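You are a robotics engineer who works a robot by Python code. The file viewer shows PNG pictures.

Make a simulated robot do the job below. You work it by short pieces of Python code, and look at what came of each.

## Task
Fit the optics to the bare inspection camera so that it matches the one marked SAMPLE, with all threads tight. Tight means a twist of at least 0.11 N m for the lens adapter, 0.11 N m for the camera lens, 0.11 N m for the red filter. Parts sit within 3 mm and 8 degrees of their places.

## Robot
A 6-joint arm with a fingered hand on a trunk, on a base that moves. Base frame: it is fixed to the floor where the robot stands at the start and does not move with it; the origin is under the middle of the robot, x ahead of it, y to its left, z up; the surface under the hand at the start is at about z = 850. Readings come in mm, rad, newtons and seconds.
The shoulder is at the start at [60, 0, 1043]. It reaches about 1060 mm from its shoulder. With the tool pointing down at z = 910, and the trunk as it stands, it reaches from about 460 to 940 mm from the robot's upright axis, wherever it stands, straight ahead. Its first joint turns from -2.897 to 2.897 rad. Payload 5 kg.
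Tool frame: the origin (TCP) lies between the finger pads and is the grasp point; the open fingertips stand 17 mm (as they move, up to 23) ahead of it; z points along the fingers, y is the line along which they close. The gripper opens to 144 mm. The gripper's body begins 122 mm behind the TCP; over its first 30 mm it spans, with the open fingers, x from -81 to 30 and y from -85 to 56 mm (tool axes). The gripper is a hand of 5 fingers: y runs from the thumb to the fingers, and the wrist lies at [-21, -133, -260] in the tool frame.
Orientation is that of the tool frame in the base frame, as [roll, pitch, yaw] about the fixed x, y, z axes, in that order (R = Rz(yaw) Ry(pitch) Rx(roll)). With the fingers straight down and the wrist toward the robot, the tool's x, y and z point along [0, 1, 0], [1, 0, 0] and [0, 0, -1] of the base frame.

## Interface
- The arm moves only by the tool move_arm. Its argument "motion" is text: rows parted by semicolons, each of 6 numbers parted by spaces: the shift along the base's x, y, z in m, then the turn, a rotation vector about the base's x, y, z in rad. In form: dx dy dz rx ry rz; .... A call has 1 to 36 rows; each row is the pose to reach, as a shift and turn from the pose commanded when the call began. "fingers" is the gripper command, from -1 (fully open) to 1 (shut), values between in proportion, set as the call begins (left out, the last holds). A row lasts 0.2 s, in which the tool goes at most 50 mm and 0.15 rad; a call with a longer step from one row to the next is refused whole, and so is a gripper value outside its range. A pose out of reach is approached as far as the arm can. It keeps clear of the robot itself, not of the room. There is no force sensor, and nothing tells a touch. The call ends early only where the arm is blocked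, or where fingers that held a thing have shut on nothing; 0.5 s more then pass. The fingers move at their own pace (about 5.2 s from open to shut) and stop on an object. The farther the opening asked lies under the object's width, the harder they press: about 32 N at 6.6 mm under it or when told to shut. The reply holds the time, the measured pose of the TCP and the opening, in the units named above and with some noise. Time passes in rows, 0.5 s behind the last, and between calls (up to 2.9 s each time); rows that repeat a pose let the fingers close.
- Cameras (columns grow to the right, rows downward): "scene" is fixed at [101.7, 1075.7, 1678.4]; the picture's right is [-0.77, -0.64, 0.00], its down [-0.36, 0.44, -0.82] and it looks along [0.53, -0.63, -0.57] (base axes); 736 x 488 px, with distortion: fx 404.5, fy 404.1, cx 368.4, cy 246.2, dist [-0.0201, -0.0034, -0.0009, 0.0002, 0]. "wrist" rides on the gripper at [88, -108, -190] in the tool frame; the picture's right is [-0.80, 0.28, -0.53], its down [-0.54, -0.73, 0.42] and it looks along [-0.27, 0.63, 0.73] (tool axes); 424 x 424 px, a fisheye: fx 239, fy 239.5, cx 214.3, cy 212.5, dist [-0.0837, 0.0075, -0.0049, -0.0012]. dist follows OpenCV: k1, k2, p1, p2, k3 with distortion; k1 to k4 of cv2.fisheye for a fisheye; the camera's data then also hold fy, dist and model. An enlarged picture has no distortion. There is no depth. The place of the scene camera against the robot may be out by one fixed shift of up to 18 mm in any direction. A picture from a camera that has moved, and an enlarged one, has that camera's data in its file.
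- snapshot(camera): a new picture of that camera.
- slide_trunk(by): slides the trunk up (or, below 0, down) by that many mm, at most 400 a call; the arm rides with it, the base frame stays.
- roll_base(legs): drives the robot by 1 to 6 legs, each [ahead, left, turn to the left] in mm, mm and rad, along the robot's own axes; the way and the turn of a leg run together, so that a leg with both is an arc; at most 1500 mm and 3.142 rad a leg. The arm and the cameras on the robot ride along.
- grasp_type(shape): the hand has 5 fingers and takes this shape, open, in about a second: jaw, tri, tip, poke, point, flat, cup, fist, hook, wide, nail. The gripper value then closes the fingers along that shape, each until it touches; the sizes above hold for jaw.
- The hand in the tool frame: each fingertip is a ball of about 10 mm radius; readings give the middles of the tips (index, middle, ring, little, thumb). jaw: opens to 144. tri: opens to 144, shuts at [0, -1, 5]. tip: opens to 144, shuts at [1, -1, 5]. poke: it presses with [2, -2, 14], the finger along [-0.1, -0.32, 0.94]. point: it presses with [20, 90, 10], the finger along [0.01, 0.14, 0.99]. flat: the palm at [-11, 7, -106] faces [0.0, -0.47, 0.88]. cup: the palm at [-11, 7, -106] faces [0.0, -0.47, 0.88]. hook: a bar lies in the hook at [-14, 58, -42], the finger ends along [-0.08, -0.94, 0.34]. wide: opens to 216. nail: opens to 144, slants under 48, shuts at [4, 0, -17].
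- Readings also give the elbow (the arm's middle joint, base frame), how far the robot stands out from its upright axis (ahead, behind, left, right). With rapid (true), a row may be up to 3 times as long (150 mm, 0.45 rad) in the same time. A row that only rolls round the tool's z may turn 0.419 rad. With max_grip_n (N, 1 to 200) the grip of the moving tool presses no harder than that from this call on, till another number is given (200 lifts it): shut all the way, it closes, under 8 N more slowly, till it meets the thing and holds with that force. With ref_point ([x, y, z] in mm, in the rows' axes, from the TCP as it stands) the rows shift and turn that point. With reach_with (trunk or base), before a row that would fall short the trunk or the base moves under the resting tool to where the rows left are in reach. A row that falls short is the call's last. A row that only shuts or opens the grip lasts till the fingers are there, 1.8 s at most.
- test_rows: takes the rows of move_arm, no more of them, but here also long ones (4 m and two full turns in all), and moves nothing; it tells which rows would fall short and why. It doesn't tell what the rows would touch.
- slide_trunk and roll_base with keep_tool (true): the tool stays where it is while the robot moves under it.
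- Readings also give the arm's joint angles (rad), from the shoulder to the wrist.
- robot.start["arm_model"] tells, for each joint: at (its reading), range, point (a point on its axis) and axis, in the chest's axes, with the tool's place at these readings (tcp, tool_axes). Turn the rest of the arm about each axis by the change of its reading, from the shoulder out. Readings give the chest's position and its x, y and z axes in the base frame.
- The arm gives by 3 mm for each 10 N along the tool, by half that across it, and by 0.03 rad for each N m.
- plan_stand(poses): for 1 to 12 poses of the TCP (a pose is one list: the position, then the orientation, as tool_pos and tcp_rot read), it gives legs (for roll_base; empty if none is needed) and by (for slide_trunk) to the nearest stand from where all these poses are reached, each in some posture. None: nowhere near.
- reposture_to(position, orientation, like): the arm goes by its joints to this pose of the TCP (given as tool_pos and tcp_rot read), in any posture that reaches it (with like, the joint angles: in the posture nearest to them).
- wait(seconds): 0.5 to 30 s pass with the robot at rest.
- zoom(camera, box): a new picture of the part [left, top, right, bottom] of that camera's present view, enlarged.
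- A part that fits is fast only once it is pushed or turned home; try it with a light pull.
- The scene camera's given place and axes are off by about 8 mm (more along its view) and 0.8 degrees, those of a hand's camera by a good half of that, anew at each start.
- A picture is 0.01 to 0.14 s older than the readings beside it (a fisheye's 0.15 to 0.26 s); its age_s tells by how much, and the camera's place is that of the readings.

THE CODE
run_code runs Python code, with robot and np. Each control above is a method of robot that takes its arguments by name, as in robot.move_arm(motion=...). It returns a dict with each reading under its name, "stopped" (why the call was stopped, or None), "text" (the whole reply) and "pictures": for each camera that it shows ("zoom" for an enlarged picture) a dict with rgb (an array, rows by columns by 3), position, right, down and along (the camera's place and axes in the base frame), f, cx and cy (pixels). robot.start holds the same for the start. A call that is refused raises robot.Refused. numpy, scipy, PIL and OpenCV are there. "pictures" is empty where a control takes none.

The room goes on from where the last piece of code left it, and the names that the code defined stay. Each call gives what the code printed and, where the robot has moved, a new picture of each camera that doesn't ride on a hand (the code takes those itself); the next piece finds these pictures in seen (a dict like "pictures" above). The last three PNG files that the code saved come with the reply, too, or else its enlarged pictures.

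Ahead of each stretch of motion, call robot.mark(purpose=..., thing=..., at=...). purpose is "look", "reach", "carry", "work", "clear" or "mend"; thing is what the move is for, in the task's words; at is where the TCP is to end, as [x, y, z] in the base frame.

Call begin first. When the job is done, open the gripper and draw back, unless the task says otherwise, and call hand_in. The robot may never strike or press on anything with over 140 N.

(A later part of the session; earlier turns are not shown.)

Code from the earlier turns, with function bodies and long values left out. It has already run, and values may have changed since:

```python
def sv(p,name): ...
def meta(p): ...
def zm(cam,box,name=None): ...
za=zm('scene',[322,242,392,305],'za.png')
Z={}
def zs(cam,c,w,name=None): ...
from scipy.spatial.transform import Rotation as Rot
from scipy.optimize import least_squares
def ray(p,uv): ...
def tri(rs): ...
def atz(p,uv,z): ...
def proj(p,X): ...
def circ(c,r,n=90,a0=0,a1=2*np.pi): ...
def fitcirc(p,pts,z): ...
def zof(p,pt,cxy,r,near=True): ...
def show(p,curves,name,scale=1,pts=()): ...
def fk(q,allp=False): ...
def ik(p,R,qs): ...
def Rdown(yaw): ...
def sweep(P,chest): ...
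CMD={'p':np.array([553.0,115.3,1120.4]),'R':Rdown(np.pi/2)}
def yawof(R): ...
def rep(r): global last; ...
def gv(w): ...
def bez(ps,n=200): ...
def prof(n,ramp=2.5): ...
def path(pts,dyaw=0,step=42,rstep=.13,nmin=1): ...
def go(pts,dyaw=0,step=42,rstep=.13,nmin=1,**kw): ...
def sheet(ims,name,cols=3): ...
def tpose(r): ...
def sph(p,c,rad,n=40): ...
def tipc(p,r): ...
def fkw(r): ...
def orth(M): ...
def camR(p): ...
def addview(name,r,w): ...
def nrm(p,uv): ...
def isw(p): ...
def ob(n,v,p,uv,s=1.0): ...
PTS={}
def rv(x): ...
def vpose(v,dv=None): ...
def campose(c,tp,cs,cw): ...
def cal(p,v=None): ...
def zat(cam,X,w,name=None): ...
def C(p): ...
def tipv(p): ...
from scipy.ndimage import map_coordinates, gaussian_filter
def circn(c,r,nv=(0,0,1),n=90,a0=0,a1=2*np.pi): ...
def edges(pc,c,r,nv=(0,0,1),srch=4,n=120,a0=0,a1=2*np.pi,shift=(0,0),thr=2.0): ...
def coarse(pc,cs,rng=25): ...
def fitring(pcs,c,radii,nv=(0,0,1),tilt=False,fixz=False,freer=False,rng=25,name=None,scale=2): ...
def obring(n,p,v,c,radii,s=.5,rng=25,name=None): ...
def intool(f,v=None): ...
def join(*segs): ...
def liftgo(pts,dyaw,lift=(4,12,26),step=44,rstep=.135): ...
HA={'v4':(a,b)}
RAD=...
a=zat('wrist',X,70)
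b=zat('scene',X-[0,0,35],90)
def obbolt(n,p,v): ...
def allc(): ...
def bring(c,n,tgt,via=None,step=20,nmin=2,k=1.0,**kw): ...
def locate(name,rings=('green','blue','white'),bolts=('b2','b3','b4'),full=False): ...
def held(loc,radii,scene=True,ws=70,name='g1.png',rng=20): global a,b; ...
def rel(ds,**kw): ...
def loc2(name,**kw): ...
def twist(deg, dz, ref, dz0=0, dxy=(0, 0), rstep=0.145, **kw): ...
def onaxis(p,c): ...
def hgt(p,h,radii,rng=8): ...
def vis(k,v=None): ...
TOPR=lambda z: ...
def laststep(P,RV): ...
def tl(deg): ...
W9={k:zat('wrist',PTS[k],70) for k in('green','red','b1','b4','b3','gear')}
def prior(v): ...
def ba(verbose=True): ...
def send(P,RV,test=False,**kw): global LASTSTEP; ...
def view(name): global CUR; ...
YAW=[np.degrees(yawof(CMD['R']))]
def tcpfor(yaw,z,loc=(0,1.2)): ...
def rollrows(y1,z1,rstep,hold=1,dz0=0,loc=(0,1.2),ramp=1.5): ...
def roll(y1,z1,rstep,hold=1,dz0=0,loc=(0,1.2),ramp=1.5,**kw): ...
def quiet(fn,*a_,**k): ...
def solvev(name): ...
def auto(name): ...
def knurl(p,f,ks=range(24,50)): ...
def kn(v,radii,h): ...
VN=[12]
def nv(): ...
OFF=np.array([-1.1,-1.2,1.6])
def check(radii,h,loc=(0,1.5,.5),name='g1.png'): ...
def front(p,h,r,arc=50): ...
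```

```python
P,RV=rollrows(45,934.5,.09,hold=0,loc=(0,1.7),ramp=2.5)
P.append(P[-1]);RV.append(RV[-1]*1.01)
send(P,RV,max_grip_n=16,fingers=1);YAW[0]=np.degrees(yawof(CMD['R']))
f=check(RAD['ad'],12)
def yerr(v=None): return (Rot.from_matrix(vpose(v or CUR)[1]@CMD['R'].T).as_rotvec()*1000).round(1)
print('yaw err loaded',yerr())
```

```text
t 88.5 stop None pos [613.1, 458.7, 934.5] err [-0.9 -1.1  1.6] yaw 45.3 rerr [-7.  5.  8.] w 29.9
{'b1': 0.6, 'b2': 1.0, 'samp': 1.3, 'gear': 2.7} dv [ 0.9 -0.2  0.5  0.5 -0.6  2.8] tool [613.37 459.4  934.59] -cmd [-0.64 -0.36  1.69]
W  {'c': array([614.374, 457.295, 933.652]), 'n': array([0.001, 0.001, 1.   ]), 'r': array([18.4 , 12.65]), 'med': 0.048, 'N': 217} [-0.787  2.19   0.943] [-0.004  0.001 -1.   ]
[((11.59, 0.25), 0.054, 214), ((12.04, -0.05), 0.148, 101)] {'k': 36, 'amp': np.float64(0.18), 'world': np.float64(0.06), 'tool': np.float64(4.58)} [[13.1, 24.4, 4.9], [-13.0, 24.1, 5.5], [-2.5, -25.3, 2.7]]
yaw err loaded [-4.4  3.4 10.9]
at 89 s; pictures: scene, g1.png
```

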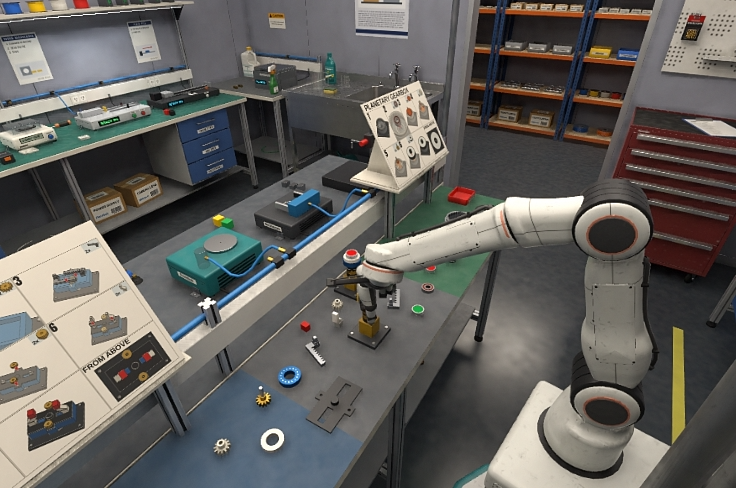

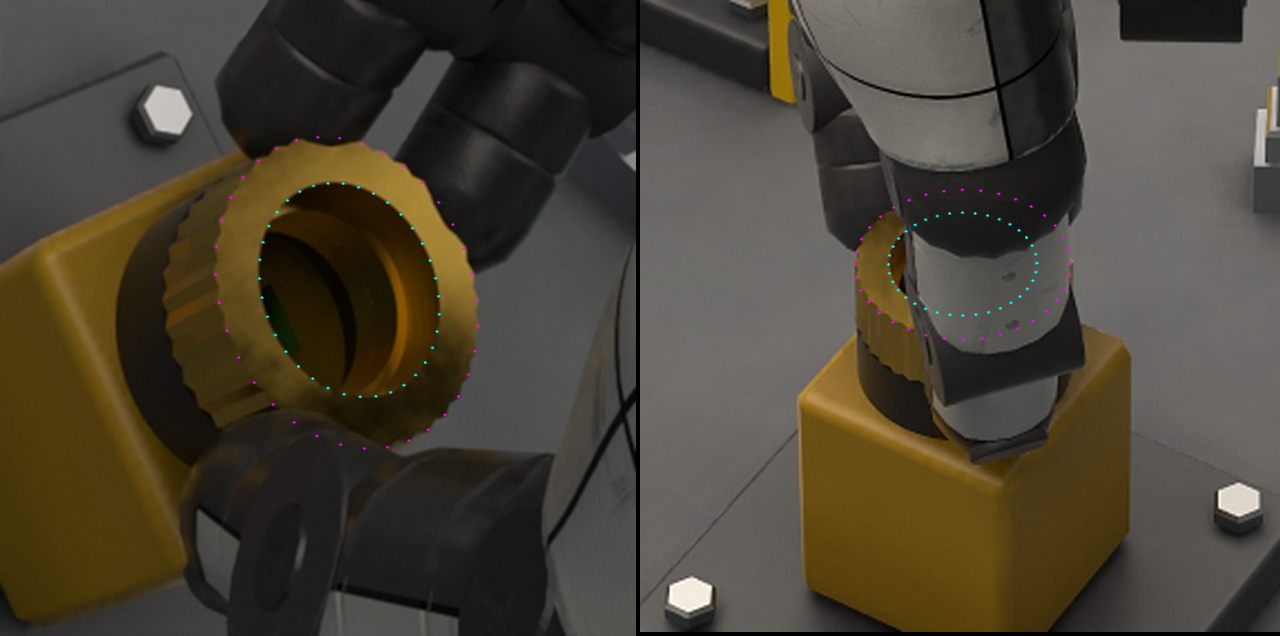

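```python
robot.mark(purpose='clear',thing='lens adapter',at=[614,459,975])
rel([[0,0,0],[0,0,1]],fingers=gv(56));auto(nv());print('yaw err free',yerr())
f=held([0,1.5,2],RAD['ad'],scene=False,name='/tmp/x.jpg');print(knurl(a,f))
L=PTS['lens'];p=zat('scene',L-[0,0,25],40)
cs=[circn([L[0],L[1],z],r,n=40) for z,r in[(901,14),(877,14),(877,17.6),(866,17.6),(855,17)]]
sheet([show(C(p),cs,None,1.6)[:,300:900],show(C(W9['red']),cs,None,4)[200:978,950:1500]],'g1.png')
```

```text
t 90.4 stop None pos [613.7, 459.8, 934.0] err [-0.3  0.   0.1] yaw 44.9 rerr [-5.  8.  1.] w 56.9
{'b1': 0.2, 'b2': 0.4, 'samp': 0.5, 'gear': 0.6} dv [ 0.2 -0.5  0.1 -0.4 -0.  -0.1] tool [612.94 458.67 935.14] -cmd [-1.07 -1.08  1.24]
yaw err free [-4.7  6.2  0.7]
W  {'c': array([614.057, 456.619, 933.106]), 'n': array([-0.004, -0.006,  1.   ]), 'r': array([18.4 , 12.65]), 'med': 0.077, 'N': 236} [-0.64   2.245  2.039] [-0.015  0.    -1.   ]
{'k': 36, 'amp': np.float64(0.21), 'world': np.float64(9.99), 'tool': np.float64(5.1)}
at 90 s; pictures: scene, g1.png
```

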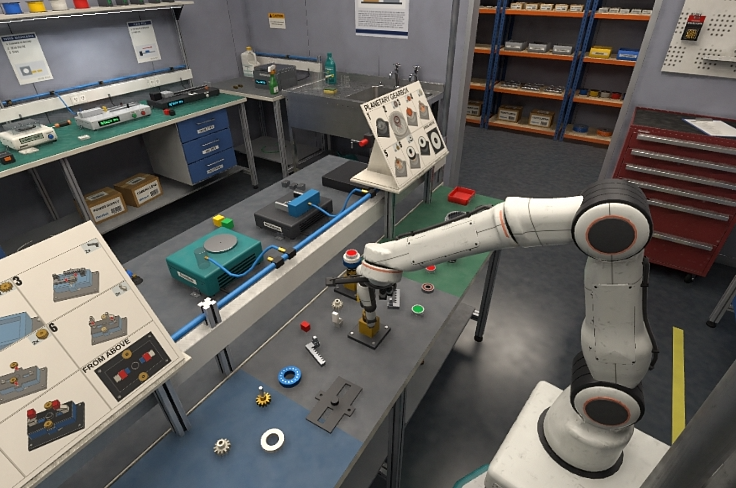

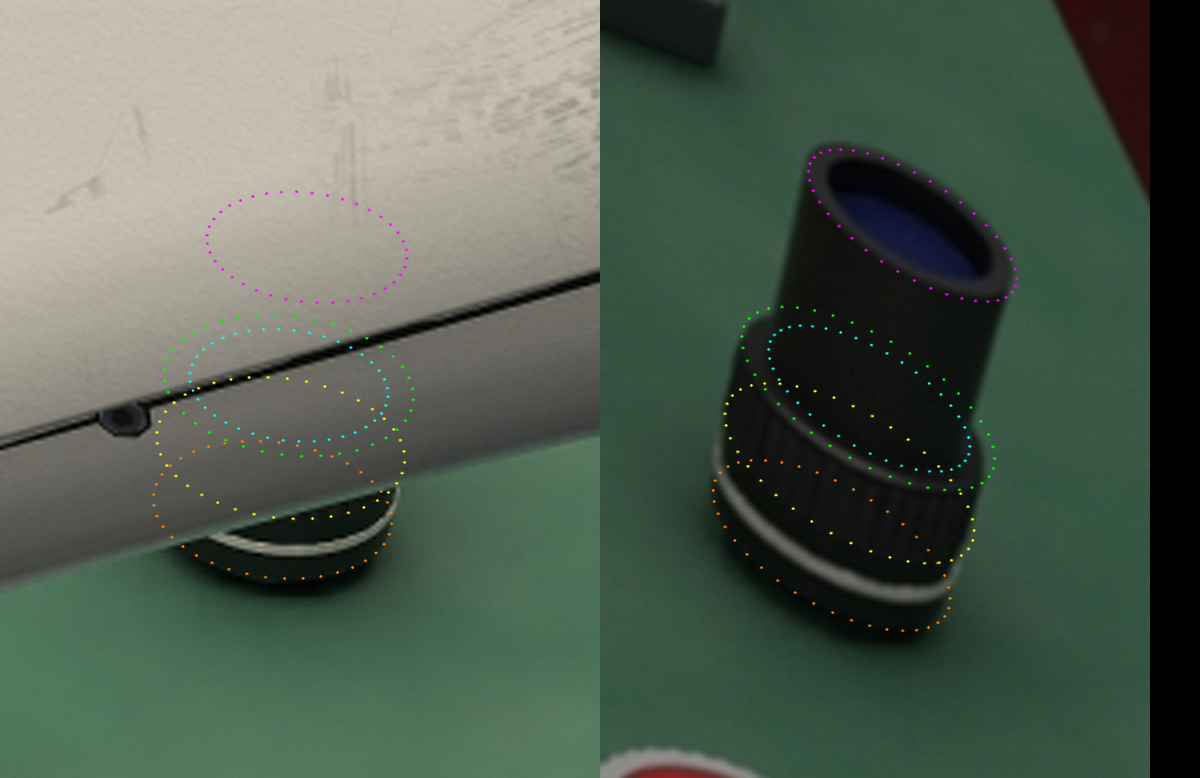

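```python
def soft(P,RV,k=.25):
    # split the last row so that the arm is at rest when pictures are taken
    P=list(P);RV=list(RV);p0=P[-2] if len(P)>1 else CMD['p'];r0=RV[-2] if len(P)>1 else np.zeros(3)
    return P[:-1]+[P[-1]+(p0-P[-1])*k,P[-1]],RV[:-1]+[RV[-1]+(r0-RV[-1])*k,RV[-1]]
def travel(pts,yaw,lift=(),down=(),step=44,rstep=.14,**kw):
    sp=CMD['p'].copy();P=[sp+[0,0,h] for h in lift];RV=[np.zeros(3)]*len(lift)
    if lift: CMD['p']=P[-1]
    p,r=path(pts,np.radians(yaw-YAW[0]),step,rstep);CMD['p']=sp
    i0=1 if lift else 0
    P+=list(p[i0:]);RV+=list(r[i0:])
    if len(down):
        e=P[-1];P.pop(-2);RV.pop(-2)
        P+=[e-[0,0,d] for d in down];RV+=[RV[-1]]*len(down)
    else: P,RV=soft(P,RV,.1)
    t=send(P,RV,test=True)
    if not t.startswith('every row is in reach'): print(t);raise RuntimeError('not in reach')
    r=send(P,RV,**kw);YAW[0]=yaw;return r
def tcpat(c,yaw,z,loc=(0,1.5)): return np.r_[c[:2],z]-OFF-Rdown(np.radians(yaw))@np.r_[loc,0]
g=tcpat(PTS['lens'],100,873.2)
robot.mark(purpose='reach',thing='camera lens',at=g.tolist())
travel([CMD['p']+[0,-10,75],g+[0,10,120],g+[0,0,52]],100,lift=(6,18),down=(16,31,43,50,51.8,52))
LAND=['green','red','blue','white','samp','gear']
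view(nv())
for k in('green','red'):
    if vis(k): obring(k,zat('wrist',PTS[k],70),CUR,PTS[k],RAD[k],rng=15)
print(solvev(CUR),vpose(CUR)[0]-CMD['p'])
f=held([0,1.5,-28],RAD['lens'],ws=90)
```

```text
t 95.6 stop None pos [611.3, 5.5, 873.0] err [-1.8 -1.2  1.4] yaw 100.0 rerr [-5.  6.  1.] w 56.9
red v21 {'c': array([642.851, 102.092, 865.286]), 'n': array([0., 0., 1.]), 'r': array([18.41 , 15.763]), 'med': 0.048, 'N': 240}
{'red': 0.6} [-2.115 -3.467  1.065]
W  {'c': array([613.666,   5.39 , 901.323]), 'n': array([-0.003, -0.001,  1.   ]), 'r': array([14.05, 11.25]), 'med': 0.055, 'N': 228} [  1.562   2.805 -28.681] [-0.005 -0.009 -1.   ]
WS {'c': array([613.859,   5.232, 900.891]), 'n': array([-0.007,  0.002,  1.   ]), 'r': array([14.05, 11.25]), 'med': 0.122, 'N': 451} [  1.375   2.971 -28.249] [-0.    -0.012 -1.   ]
at 96 s; pictures: scene, g1.png
```

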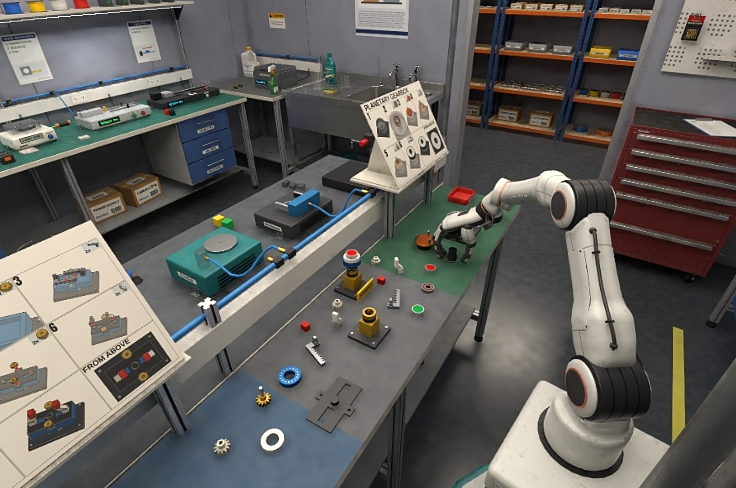

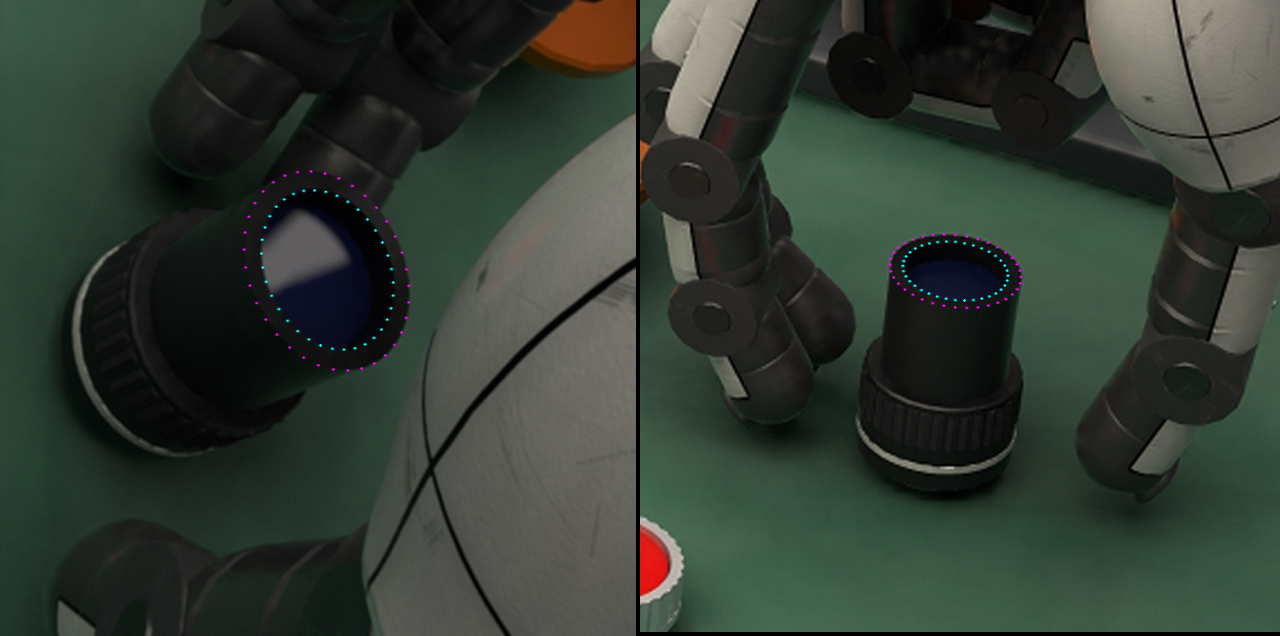

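```python
d=CMD['R']@np.array([1.5,1.6,0])
rel([d]*7,fingers=1,max_grip_n=12);print(last['fingertips'])
view(nv());f=held([0,1.5,-28],RAD['lens'],ws=90,name='g0.png')
```

```text
t 97.5 stop None pos [612.3, 8.3, 873.4] err [-2.2 -0.1  1.8] yaw 100.0 rerr [-5.  6.  1.] w 23.5
[[12.1, 18.7, 5.8], [-12.3, 21.2, 6.4], [-36.4, -10.2, -82.2], [-51.3, -11.0, -91.2], [-0.2, -26.8, 4.0]]
W  {'c': array([610.663,   5.812, 901.46 ]), 'n': array([0.004, 0.003, 1.   ]), 'r': array([14.05, 11.25]), 'med': 0.066, 'N': 214} [ -1.557  -1.958 -28.353] [-0.    -0.001 -1.   ]
WS {'c': array([610.197,   6.104, 902.118]), 'n': array([0.01 , 0.006, 1.   ]), 'r': array([14.05, 11.25]), 'med': 0.115, 'N': 339} [ -1.191  -2.37  -29.009] [ 0.001  0.005 -1.   ]
at 97 s; pictures: scene, g0.png
```

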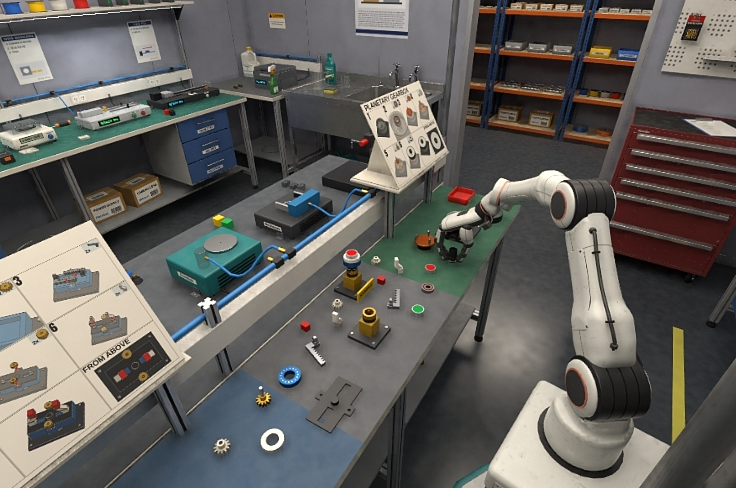

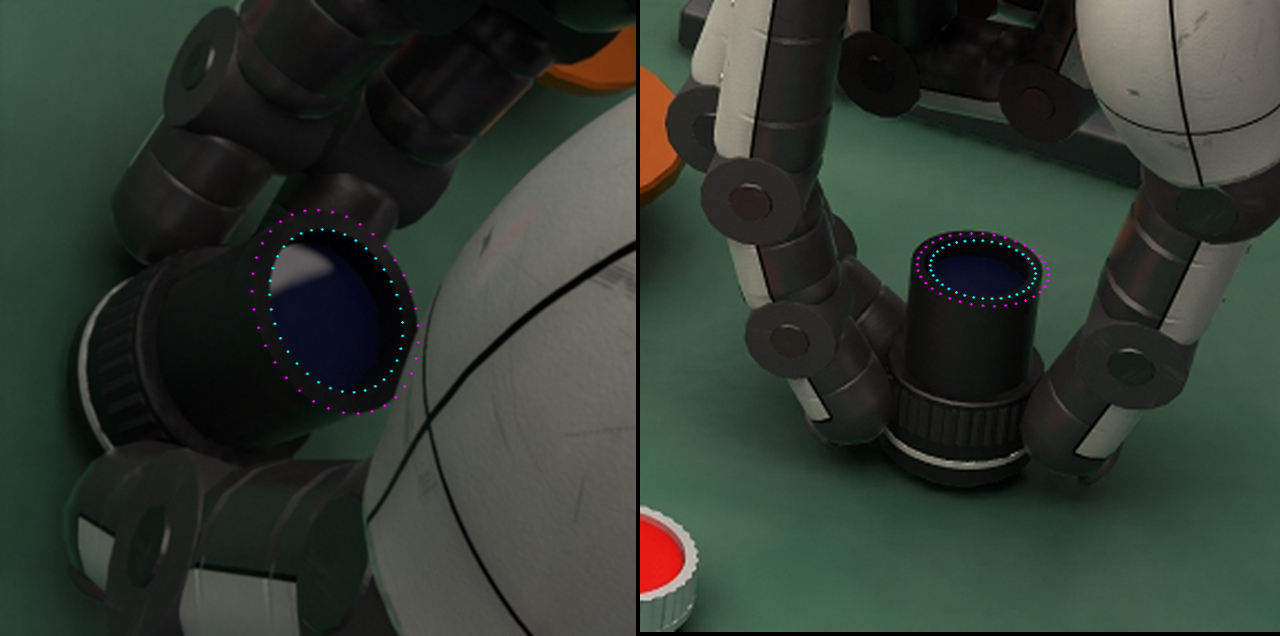

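```python
M=PTS['mount'].copy()
g=tcpat(M,205,934.2+50.4+5-28.4,loc=(-1.3,-1.8))
robot.mark(purpose='carry',thing='camera lens',at=(g-[0,0,7]).tolist())
travel([CMD['p']+[0,10,135],g+[0,-15,60],g+[0,0,14]],205,lift=(4,12,26),down=(7,12,13.7,14))
TOPR=lambda z:18.5 if z<990 else -10
auto(nv());f=held([-1.5,-2,-28.4],RAD['lens'],ws=90,scene=False);print(last['fingertips'],last['joint angles'])
a2=zat('wrist',M+[0,0,25],75)
def lenscirc(f): 
    n=f['n']/np.linalg.norm(f['n']);return [circn(f['c']-n*d,r,n,60) for d,r in[(24.5,14),(40.5,17.6),(46,17)]]
show(C(a2),[np.r_[circn(M+[0,0,12],18.4),circn(M+[0,0,12],12.65)]]+lenscirc(f),'g2.png',2)
```

```text
t 102.7 stop None pos [613.1, 460.1, 961.2] err [-0.2  0.5  1.6] yaw -154.9 rerr [-5. -2.  2.] w 24.0
{'b2': 0.2, 'b3': 0.4, 'b4': 0.1, 'green': 0.2, 'gear': 0.4} dv [-0.1 -0.2 -0.1 -0.1  0.   0.1] tool [612.1  459.1  961.46] -cmd [-1.17 -0.54  1.86]
W  {'c': array([613.969, 458.992, 990.567]), 'n': array([-0.006,  0.011,  1.   ]), 'r': array([14.05, 11.25]), 'med': 0.061, 'N': 224} [ -1.645  -1.028 -29.108] [ 0.001  0.007 -1.   ]
[[13.0, 18.9, 5.6], [-13.1, 22.3, 5.1], [-36.4, -7.0, -93.2], [-52.0, -7.3, -99.6], [-0.1, -25.9, 3.5]] [0.113, 0.59, 0.0, 1.3, -0.113, 1.976, -2.847]
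at 103 s; pictures: scene, g1.png, g2.png
```

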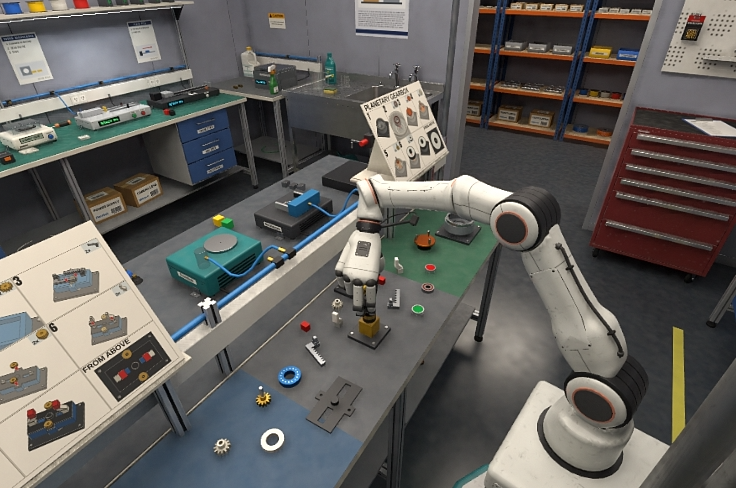

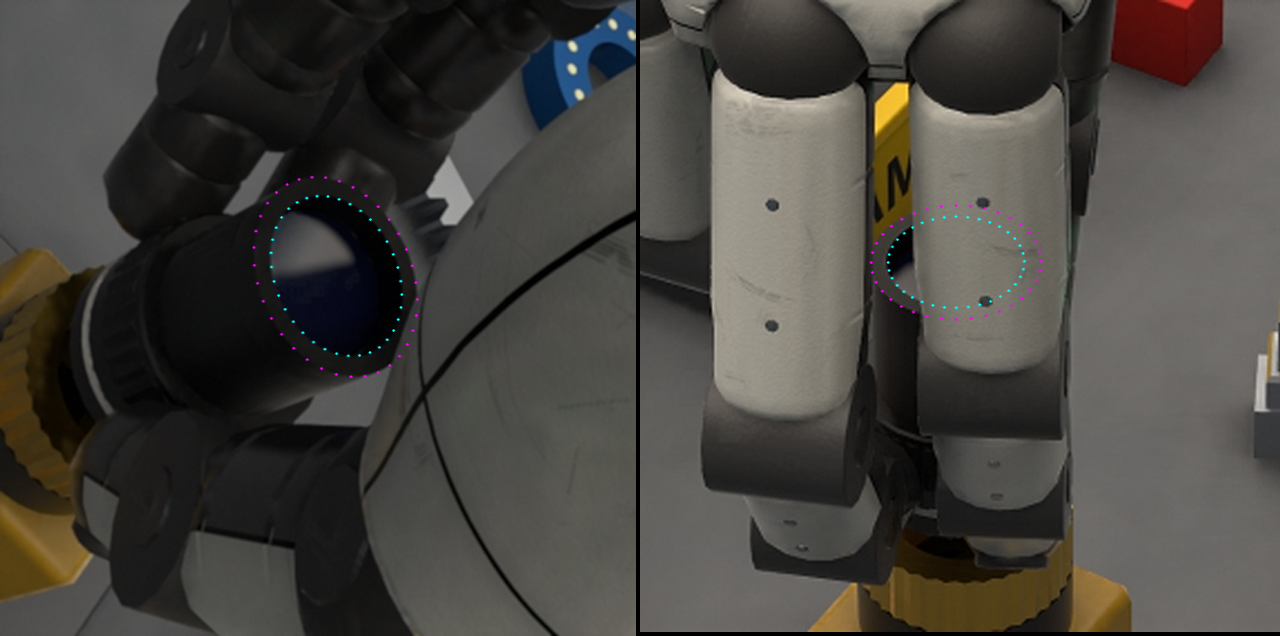

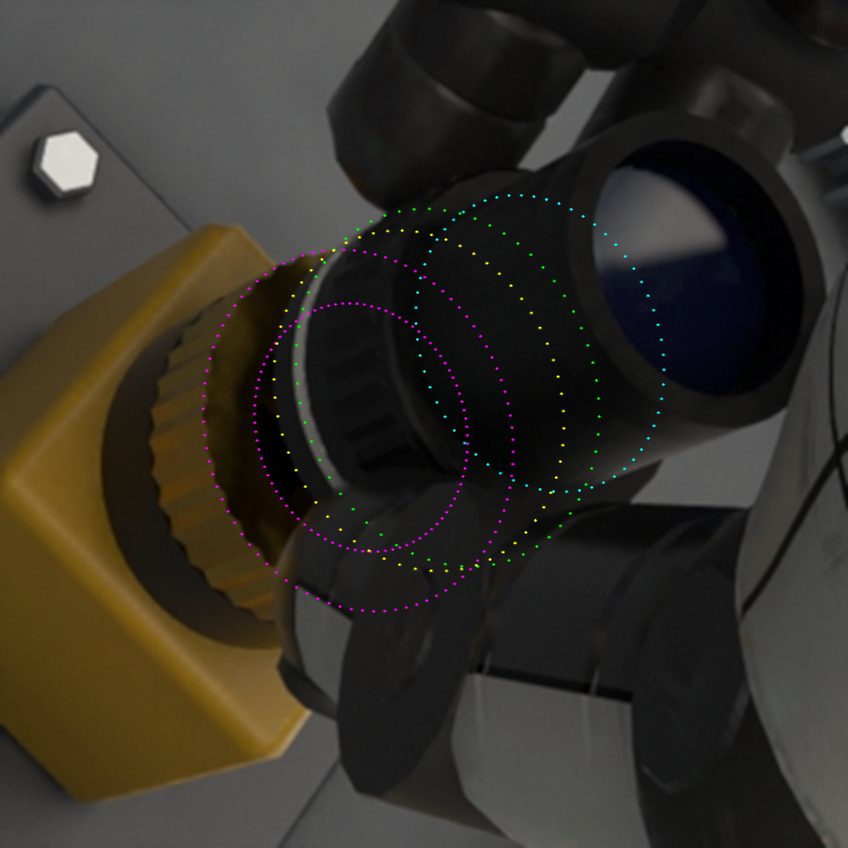

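```python
def silver(p,top,n=(0,0,1)):
    pc=C(p);n=np.array(n,float)/np.linalg.norm(n);c=top-n*40.3;a0=np.arctan2(*(pc['position']-c)[1::-1])
    im=gaussian_filter(np.asarray(pc['rgb']).astype(float).mean(2),.8);out=[]
    for an in np.radians(np.arange(-70,71,2))+a0:
        X=c+17.5*np.array([np.cos(an),np.sin(an),0]);dz=np.arange(-3,3.01,.05);q=proj(pc,X+np.outer(dz,[0,0,1]))
        v=map_coordinates(im,[q[:,1],q[:,0]],order=1);k=v.argmax()
        if v[k]-np.median(v)<20 or k<15 or k>len(dz)-15: continue
        w=np.clip(v-(v[k]*.7+.3*np.median(v)),0,None);out.append((q*w[:,None]).sum(0)/w.sum())
    return np.array(out)
def fitsil(p,pts,z,r=None,c0=None):
    X=np.array([atz(C(p),q,z) for q in pts])[:,:2]
    s=least_squares(lambda x:np.linalg.norm(X-x[:2],axis=1)-(r or x[2]),[*c0[:2],17.5],loss='cauchy',f_scale=.1);return s.x,len(X),np.median(np.abs(s.fun)).round(3)
p21=HA['v21'][0];f21=fitring([C(p21)],PTS['lens'],RAD['lens']);print(f21)
s21=silver(p21,f21['c'])
for d in(39.5,40,40.5,41): print(d,fitsil(p21,s21,f21['c'][2]-d,None,f21['c']),fitsil(p21,s21,f21['c'][2]-d,17.4,f21['c']))
f=fitring([C(a),C(a2)],f['c'],RAD['lens'],rng=3);print(f)
s2=silver(a2,f['c'])
for d in(39.5,40,40.5,41): print(d,fitsil(a2,s2,f['c'][2]-d,17.4,f['c']))
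print('adapter',fitring([C(a2)],M+[0,0,12],RAD['ad'],fixz=True,rng=0),M)
```

```text
{'c': array([613.51 ,   5.48 , 901.534]), 'n': array([0., 0., 1.]), 'r': array([14.05, 11.25]), 'med': 0.059, 'N': 228}
39.5 (array([612.558,   6.079,  16.891]), 61, np.float64(0.041)) (array([613.036,   5.723,  17.5  ]), 61, np.float64(0.096))
40 (array([612.864,   5.902,  16.933]), 61, np.float64(0.041)) (array([613.3  ,   5.568,  17.5  ]), 61, np.float64(0.091))
40.5 (array([613.17 ,   5.724,  16.975]), 61, np.float64(0.041)) (array([613.566,   5.416,  17.5  ]), 61, np.float64(0.08))
41 (array([613.477,   5.547,  17.017]), 61, np.float64(0.042)) (array([613.831,   5.264,  17.5  ]), 61, np.float64(0.07))
{'c': array([614.151, 459.693, 989.713]), 'n': array([0., 0., 1.]), 'r': array([14.05, 11.25]), 'med': 0.06, 'N': 448}
39.5 (array([614.262, 458.616,  17.5  ]), 39, np.float64(0.032))
40 (array([614.334, 458.918,  17.5  ]), 39, np.float64(0.029))
40.5 (array([614.407, 459.22 ,  17.5  ]), 39, np.float64(0.029))
41 (array([614.479, 459.522,  17.5  ]), 39, np.float64(0.025))
adapter {'c': array([614.301, 457.445, 934.161]), 'n': array([0., 0., 1.]), 'r': array([18.4 , 12.65]), 'med': 0.16, 'N': 120} [614.109 457.35  922.161]
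at 103 s; pictures: none, as the robot has not moved
```

```python
rel([[-.1,-1.4,z] for z in(-1.5,-3.8,-5.6,-6.8,-7.4,-7.5)])
auto(nv());f=held([-1.5,-1,-28.6],RAD['lens'],ws=90,scene=False);print(last['fingertips'],hgt(a,61,RAD['lens']))
print(fitsil(a,silver(a,f['c']),f['c'][2]-41,17.0,f['c']))
```

```text
t 104.0 stop None pos [612.2, 457.5, 954.8] err [-1.  -0.7  2.7] yaw -154.9 rerr [-4. -1.  2.] w 24.1
{'b2': 0.2, 'b3': 0.8, 'b4': 0.6, 'green': 0.2, 'gear': 0.2} dv [ 0.4 -0.2 -0.2 -0.1 -0.2  0. ] tool [612.01 457.23 954.8 ] -cmd [-1.16 -1.    2.7 ]
W  {'c': array([613.994, 457.087, 984.063]), 'n': array([-0.002,  0.006,  1.   ]), 'r': array([14.05, 11.25]), 'med': 0.061, 'N': 225} [ -1.713  -1.093 -29.262] [-0.     0.002 -1.   ]
[[13.0, 18.9, 5.6], [-13.1, 22.3, 5.1], [-36.4, -7.0, -93.2], [-52.0, -7.3, -99.6], [-0.1, -25.9, 3.5]] ((61.57, 0.04), 0.063, 227)
(array([613.972, 456.935,  17.5  ]), 36, np.float64(0.026))
at 104 s; pictures: scene, g1.png
```

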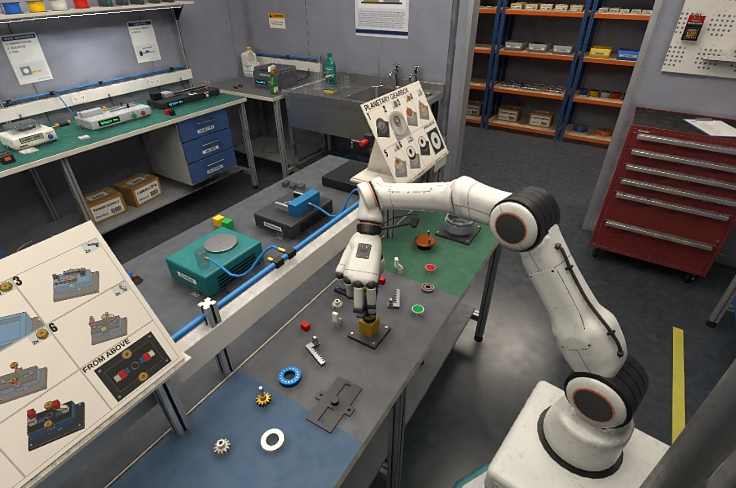

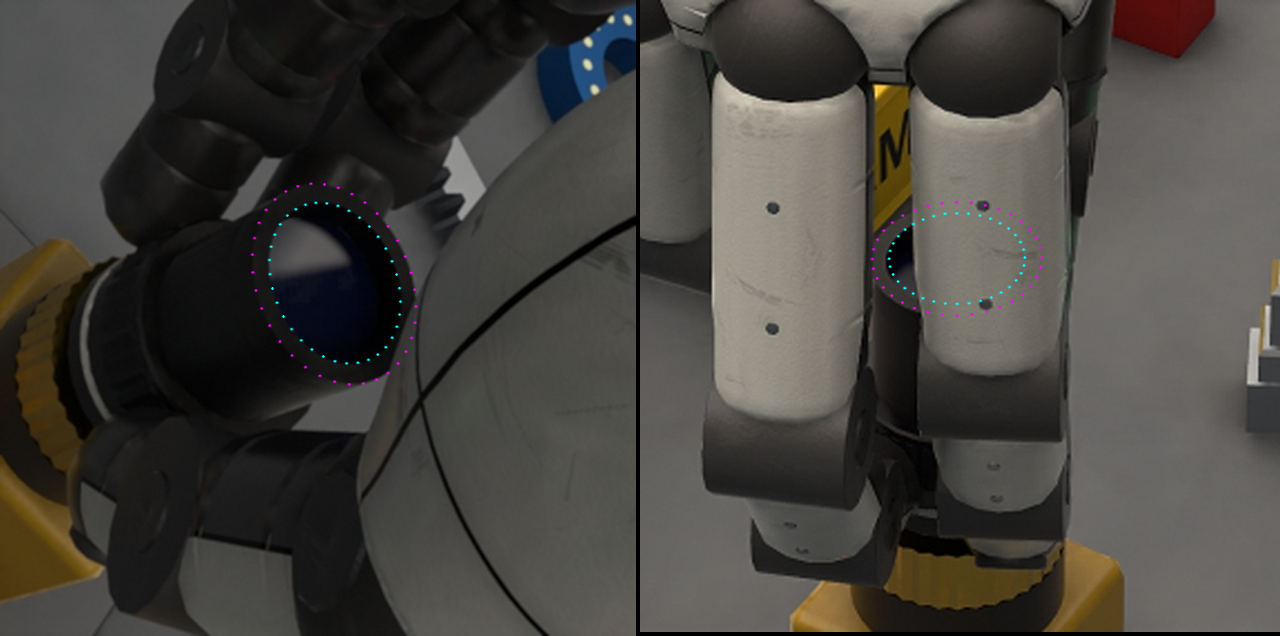

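```python
robot.mark(purpose='work',thing='camera lens',at=[614,457,952])
t=roll(-68,952.6,.147,hold=0,dz0=-.5,loc=(-1.7,-.9),test=True);print(t[:60]);assert t.startswith('every')
roll(-68,952.6,.147,hold=0,dz0=-.5,loc=(-1.7,-.9))
def checkL(h,name='g1.png',loc=(-1,0,-29)):
    auto(nv());f=held(loc,RAD['lens'],ws=90,scene=False,name=name);print([hgt(p,h,RAD['lens']) for p in HA[CUR]],[last['fingertips'][i] for i in(0,1,4)],'yerr',yerr());return f
f=checkL(60.8);print(last['joint angles'])
zat('scene',M+[0,0,25],50,'g2.png');
```

```text
every row is in reach
fingertips at the last pose, as now be
t 111.3 stop None pos [614.9, 454.3, 954.3] err [-0.1 -2.3  3.3] yaw -68.0 rerr [-4. -6. -0.] w 24.4
{'b1': 1.3, 'b3': 0.9, 'b4': 0.4, 'green': 1.5, 'gear': 1.9} dv [ 0.1 -0.6 -0.  -1.1  0.2 -3.2] tool [613.83 454.38 954.29] -cmd [-1.19 -2.25  3.29]
W  {'c': array([614.221, 456.736, 983.979]), 'n': array([-0.008, -0.009,  1.   ]), 'r': array([14.05, 11.25]), 'med': 0.061, 'N': 208} [ -1.848  -1.338 -29.701] [ 0.012  0.007 -1.   ]
[((61.43, 0.56), 0.063, 205), ((58.29, -0.45), 0.296, 112)] [[12.0, 18.4, 5.3], [-13.1, 22.3, 5.1], [-0.1, -25.9, 3.5]] yerr [-4.7 -5.4 -3.7]
[-0.157, 0.742, 0.0, 1.073, -1.169, 2.546, 1.887]
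at 111 s; pictures: scene, g1.png, g2.png
```

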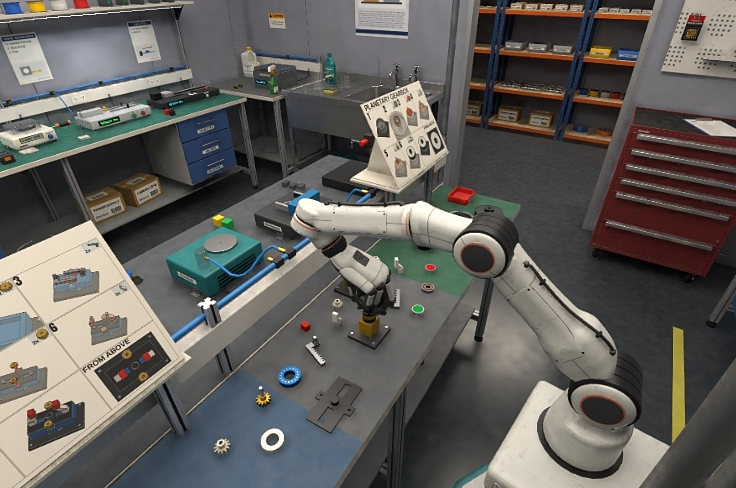

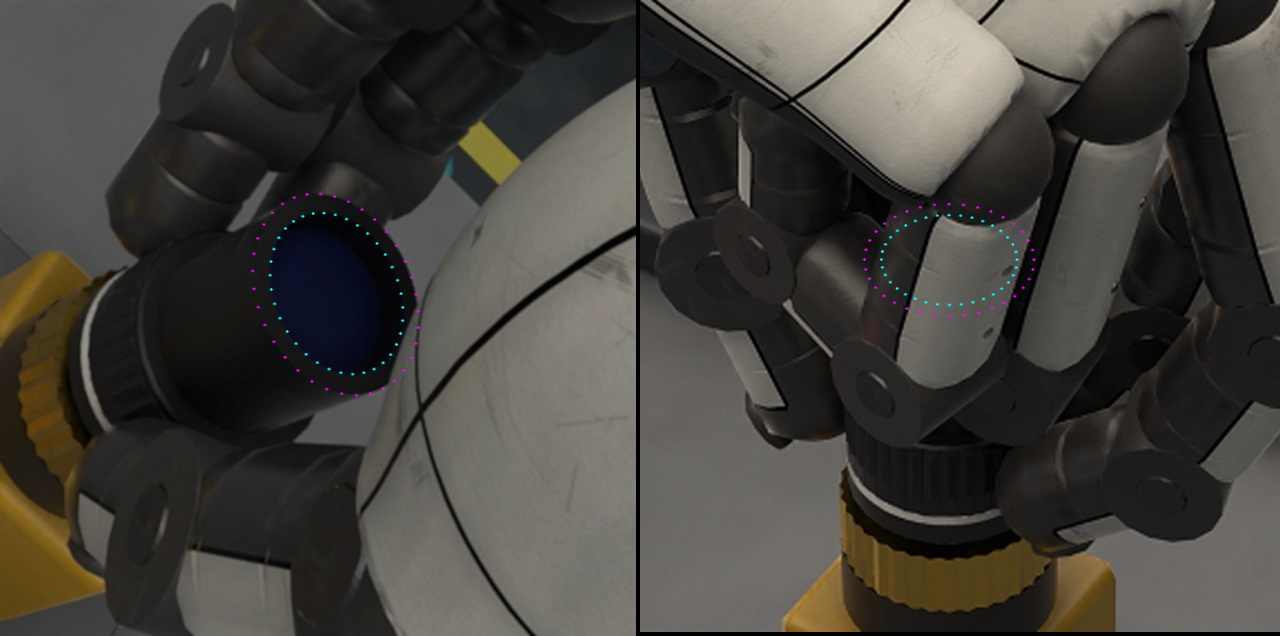

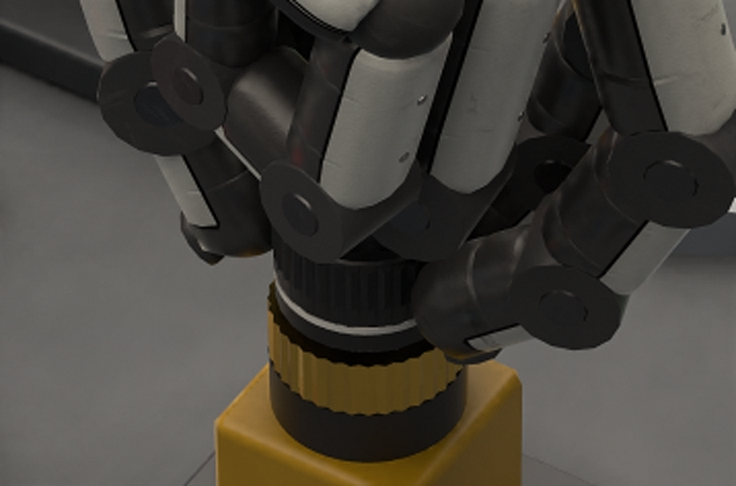

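```python
def silh(p,h,axis=None):
    A=PTS['mount'] if axis is None else np.r_[axis[:2],PTS['mount'][2]]
    pts=silver(p,A+[0,0,h]);x,n,m=fitsil(p,pts,A[2]+h-41,17.0,A)
    o=np.array(C(p)['position']);d=np.r_[x[:2],A[2]+h-41]-o;s=((A-o)[:2]@d[:2])/(d[:2]@d[:2]);X=o+s*d
    return round(float(X[2]-A[2]+41),2),round(float(np.cross(d/np.linalg.norm(d[:2]),X-A)[2]),2),n,float(m)
print('sample',silh(Z['samp'],59,PTS['samp']),silh(za,59,PTS['samp']))
print('now scene',silh(b,61),'wrist',silh(a,61),'before wrist',silh(HA['v24'][0],61))
print('on table (top=%.2f)'%(PTS['lens'][2]-M[2]),silh(Z['lens'],-21,PTS['lens']))
```

```text
sample (58.42, -0.01, 71, 0.031) (58.6, 0.15, 71, 0.044)
now scene (60.47, 0.2, 50, 0.027) wrist (61.06, 0.44, 40, 0.026) before wrist (61.17, 0.04, 36, 0.03)
on table (top=-21.18) (-21.19, 0.13, 71, 0.043)
at 111 s; pictures: none, as the robot has not moved
```

```python
def cycle(z0,z1,y_end=-66,w=44,loc=(0,.5),y_top=205,**kw):
    roll(y_top,z0,.148,loc=loc,fingers=gv(w))
    auto(nv());held((0,.5,HZ[0]),HR[0],ws=90,scene=False,name='g0.png')
    roll(y_end,z1,.148,dz0=-.3,loc=loc,fingers=1,**kw)
HZ=[-29];HR=[RAD['lens']]
cycle(954.2,953.2,max_grip_n=12)
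f=checkL(60);print(silh(b,60),silh(a,60))
```

```text
t 119.7 stop None pos [613.6, 459.4, 954.1] err [-1.8  1.3  1.5] yaw -154.7 rerr [ 2. -7.  5.] w 44.1
{'b2': 1.0, 'b3': 0.4, 'b4': 0.2, 'green': 0.4, 'gear': 0.8} dv [ 0.8 -0.5 -0.5 -0.   0.1 -4.9] tool [614.18 457.39 953.75] -cmd [-1.24 -0.71  1.15]
W  {'c': array([613.882, 457.44 , 982.894]), 'n': array([0.   , 0.001, 1.   ]), 'r': array([14.05, 11.25]), 'med': 0.065, 'N': 229} [  0.002   0.109 -29.146] [-0.009 -0.002 -1.   ]
t 128.0 stop None pos [615.9, 459.1, 953.1] err [0.2 0.3 1.5] yaw -66.0 rerr [-2. -1. -0.] w 25.3
{'b1': 0.6, 'b3': 0.4, 'b4': 0.7, 'green': 0.4, 'gear': 0.6} dv [ 0.4 -0.6  0.1 -0.5 -0.1 11.8] tool [614.79 458.04 952.88] -cmd [-0.87 -0.72  1.28]
W  {'c': array([614.204, 457.369, 982.24 ]), 'n': array([-0.   ,  0.003,  1.   ]), 'r': array([14.05, 11.25]), 'med': 0.064, 'N': 223} [  0.403   0.76  -29.36 ] [-0.001 -0.003 -1.   ]
[((59.99, -0.04), 0.065, 224), ((59.85, -1.12), 0.306, 104)] [[12.5, 21.7, 6.7], [-12.7, 21.2, 5.7], [1.3, -24.0, 4.4]] yerr [-0.5 -2.2 10.8]
(59.89, 0.24, 46, 0.034) (59.71, -0.05, 42, 0.042)
at 128 s; pictures: scene, g0.png, g1.png
```

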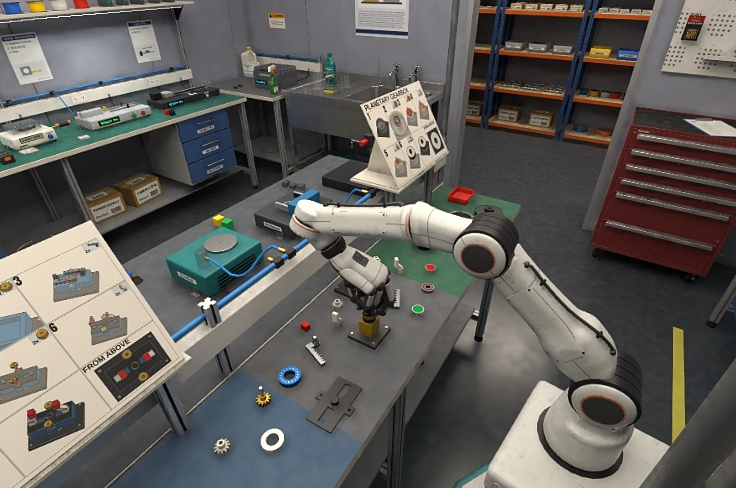

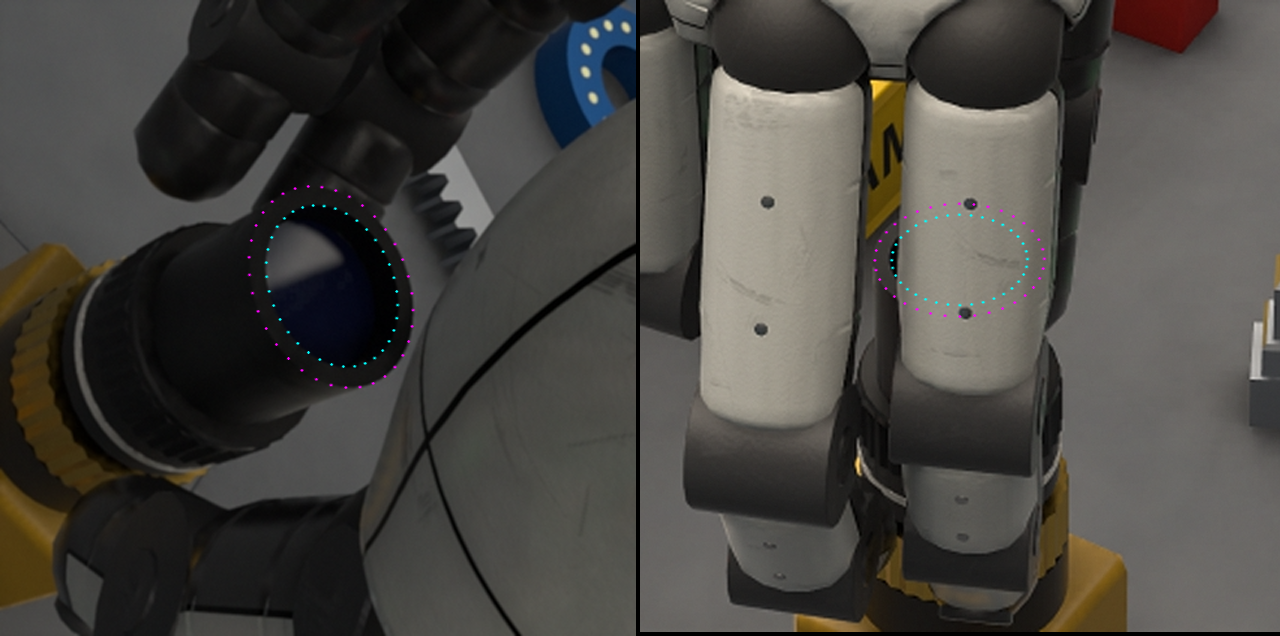

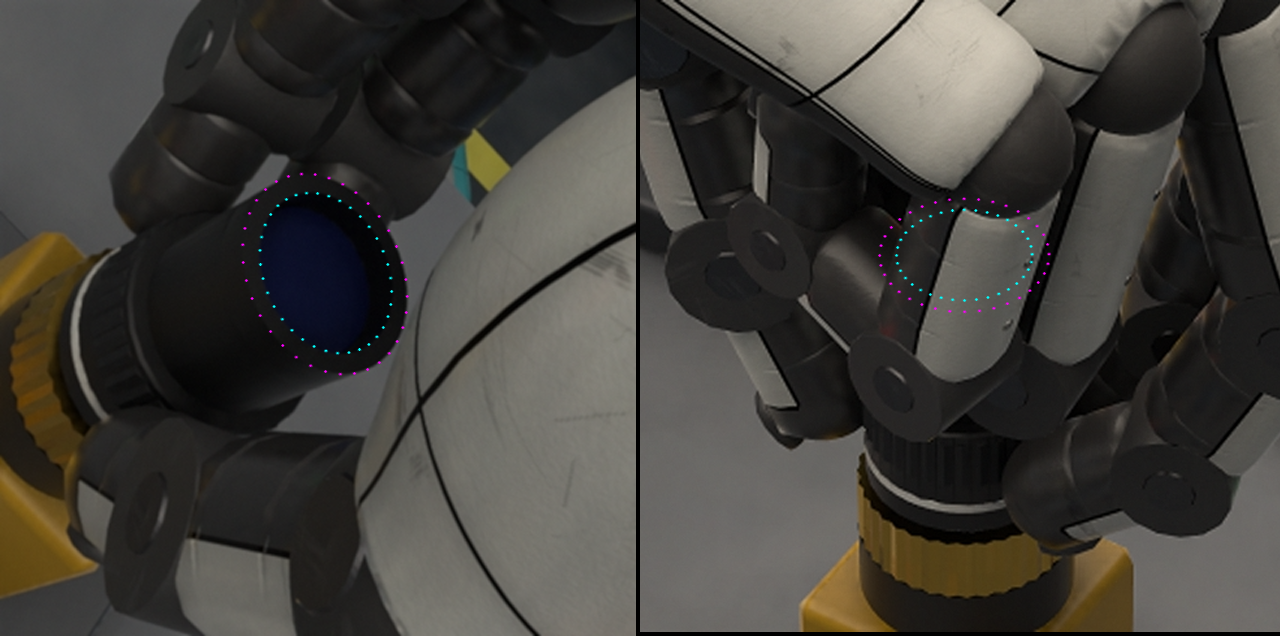

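```python
cycle(953.6,952.6)
f=checkL(59.3);h=silh(b,59.3);print(h,silh(a,59.3))
if 59.0<h[0]<59.55:
    cycle(953.0,952.0)
    f=checkL(58.7);print(silh(b,58.7),silh(a,58.7))
```

```text
t 136.5 stop None pos [613.8, 458.0, 954.6] err [-1.6 -0.1  2.6] yaw -155.0 rerr [ 0. -7. -1.] w 42.7
{'b2': 1.1, 'b3': 0.8, 'b4': 0.2, 'green': 1.0, 'gear': 1.7} dv [ 1.7 -0.2  0.2 -0.2 -1.2 -1.5] tool [615.48 456.95 954.42] -cmd [ 0.06 -1.15  2.42]
W  {'c': array([614.645, 457.278, 982.733]), 'n': array([0.007, 0.004, 1.   ]), 'r': array([14.05, 11.25]), 'med': 0.063, 'N': 230} [  0.438   0.541 -28.315] [-0.014 -0.003 -1.   ]
t 144.8 stop None pos [614.6, 458.6, 953.6] err [-1.1 -0.2  2.6] yaw -66.3 rerr [ 4.  0. -5.] w 26.3
{'b1': 1.3, 'b3': 0.6, 'b4': 0.1, 'green': 1.1, 'gear': 1.0} dv [ 0.7 -1.2  0.  -1.   0.   4. ] tool [614.22 457.04 952.96] -cmd [-1.44 -1.71  1.96]
W  {'c': array([613.476, 457.273, 981.904]), 'n': array([-0.004,  0.001,  1.   ]), 'r': array([14.05, 11.25]), 'med': 0.062, 'N': 224} [ -0.557   0.538 -28.941] [-0.004  0.001 -1.   ]
[((60.39, 0.26), 0.06, 222), ((57.43, -0.87), 0.288, 108)] [[12.9, 20.9, 6.3], [-12.7, 20.5, 4.9], [1.6, -24.8, 4.3]] yerr [ 2.  -1.   0.4]
(59.21, 0.23, 48, 0.036) (59.95, 0.22, 43, 0.029)
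t 153.1 stop None pos [614.8, 458.4, 953.1] err [-0.6  0.3  1.7] yaw -154.8 rerr [-4. -7.  3.] w 43.9
{'b2': 0.8, 'b3': 1.0, 'b4': 0.3, 'green': 0.6, 'gear': 0.6} dv [  0.6   0.2   0.5   0.2  -0.4 -18. ] tool [614.64 458.17 952.87] -cmd [-0.78  0.07  1.47]
W  {'c': array([614.451, 458.291, 981.752]), 'n': array([0.005, 0.011, 1.   ]), 'r': array([14.05, 11.25]), 'med': 0.065, 'N': 227} [ -0.016   0.025 -28.882] [-0.014  0.002 -1.   ]
t 161.3 stop None pos [615.3, 458.1, 951.7] err [-0.4 -0.7  1.3] yaw -65.6 rerr [-2.  1.  7.] w 23.7
{'b1': 0.9, 'b3': 0.8, 'b4': 1.2, 'green': 0.2, 'gear': 0.5} dv [ 1.  -0.3 -0.3 -0.2 -0.3 26.9] tool [615.02 457.07 951.45] -cmd [-0.64 -1.68  1.05]
W  {'c': array([614.449, 457.35 , 980.983]), 'n': array([0.004, 0.006, 1.   ]), 'r': array([14.05, 11.25]), 'med': 0.066, 'N': 224} [ -0.45   0.4  -29.53] [-0.002 -0.006 -1.   ]
[((58.45, -0.08), 0.068, 222), ((55.89, -2.11), 0.246, 113)] [[12.8, 20.8, 5.6], [-12.9, 22.6, 5.3], [-2.2, -25.5, 4.1]] yerr [-1.6 -0.6 31.8]
(58.8, 0.11, 49, 0.027) (58.21, -0.07, 42, 0.026)
at 161 s; pictures: scene, g0.png, g1.png
```

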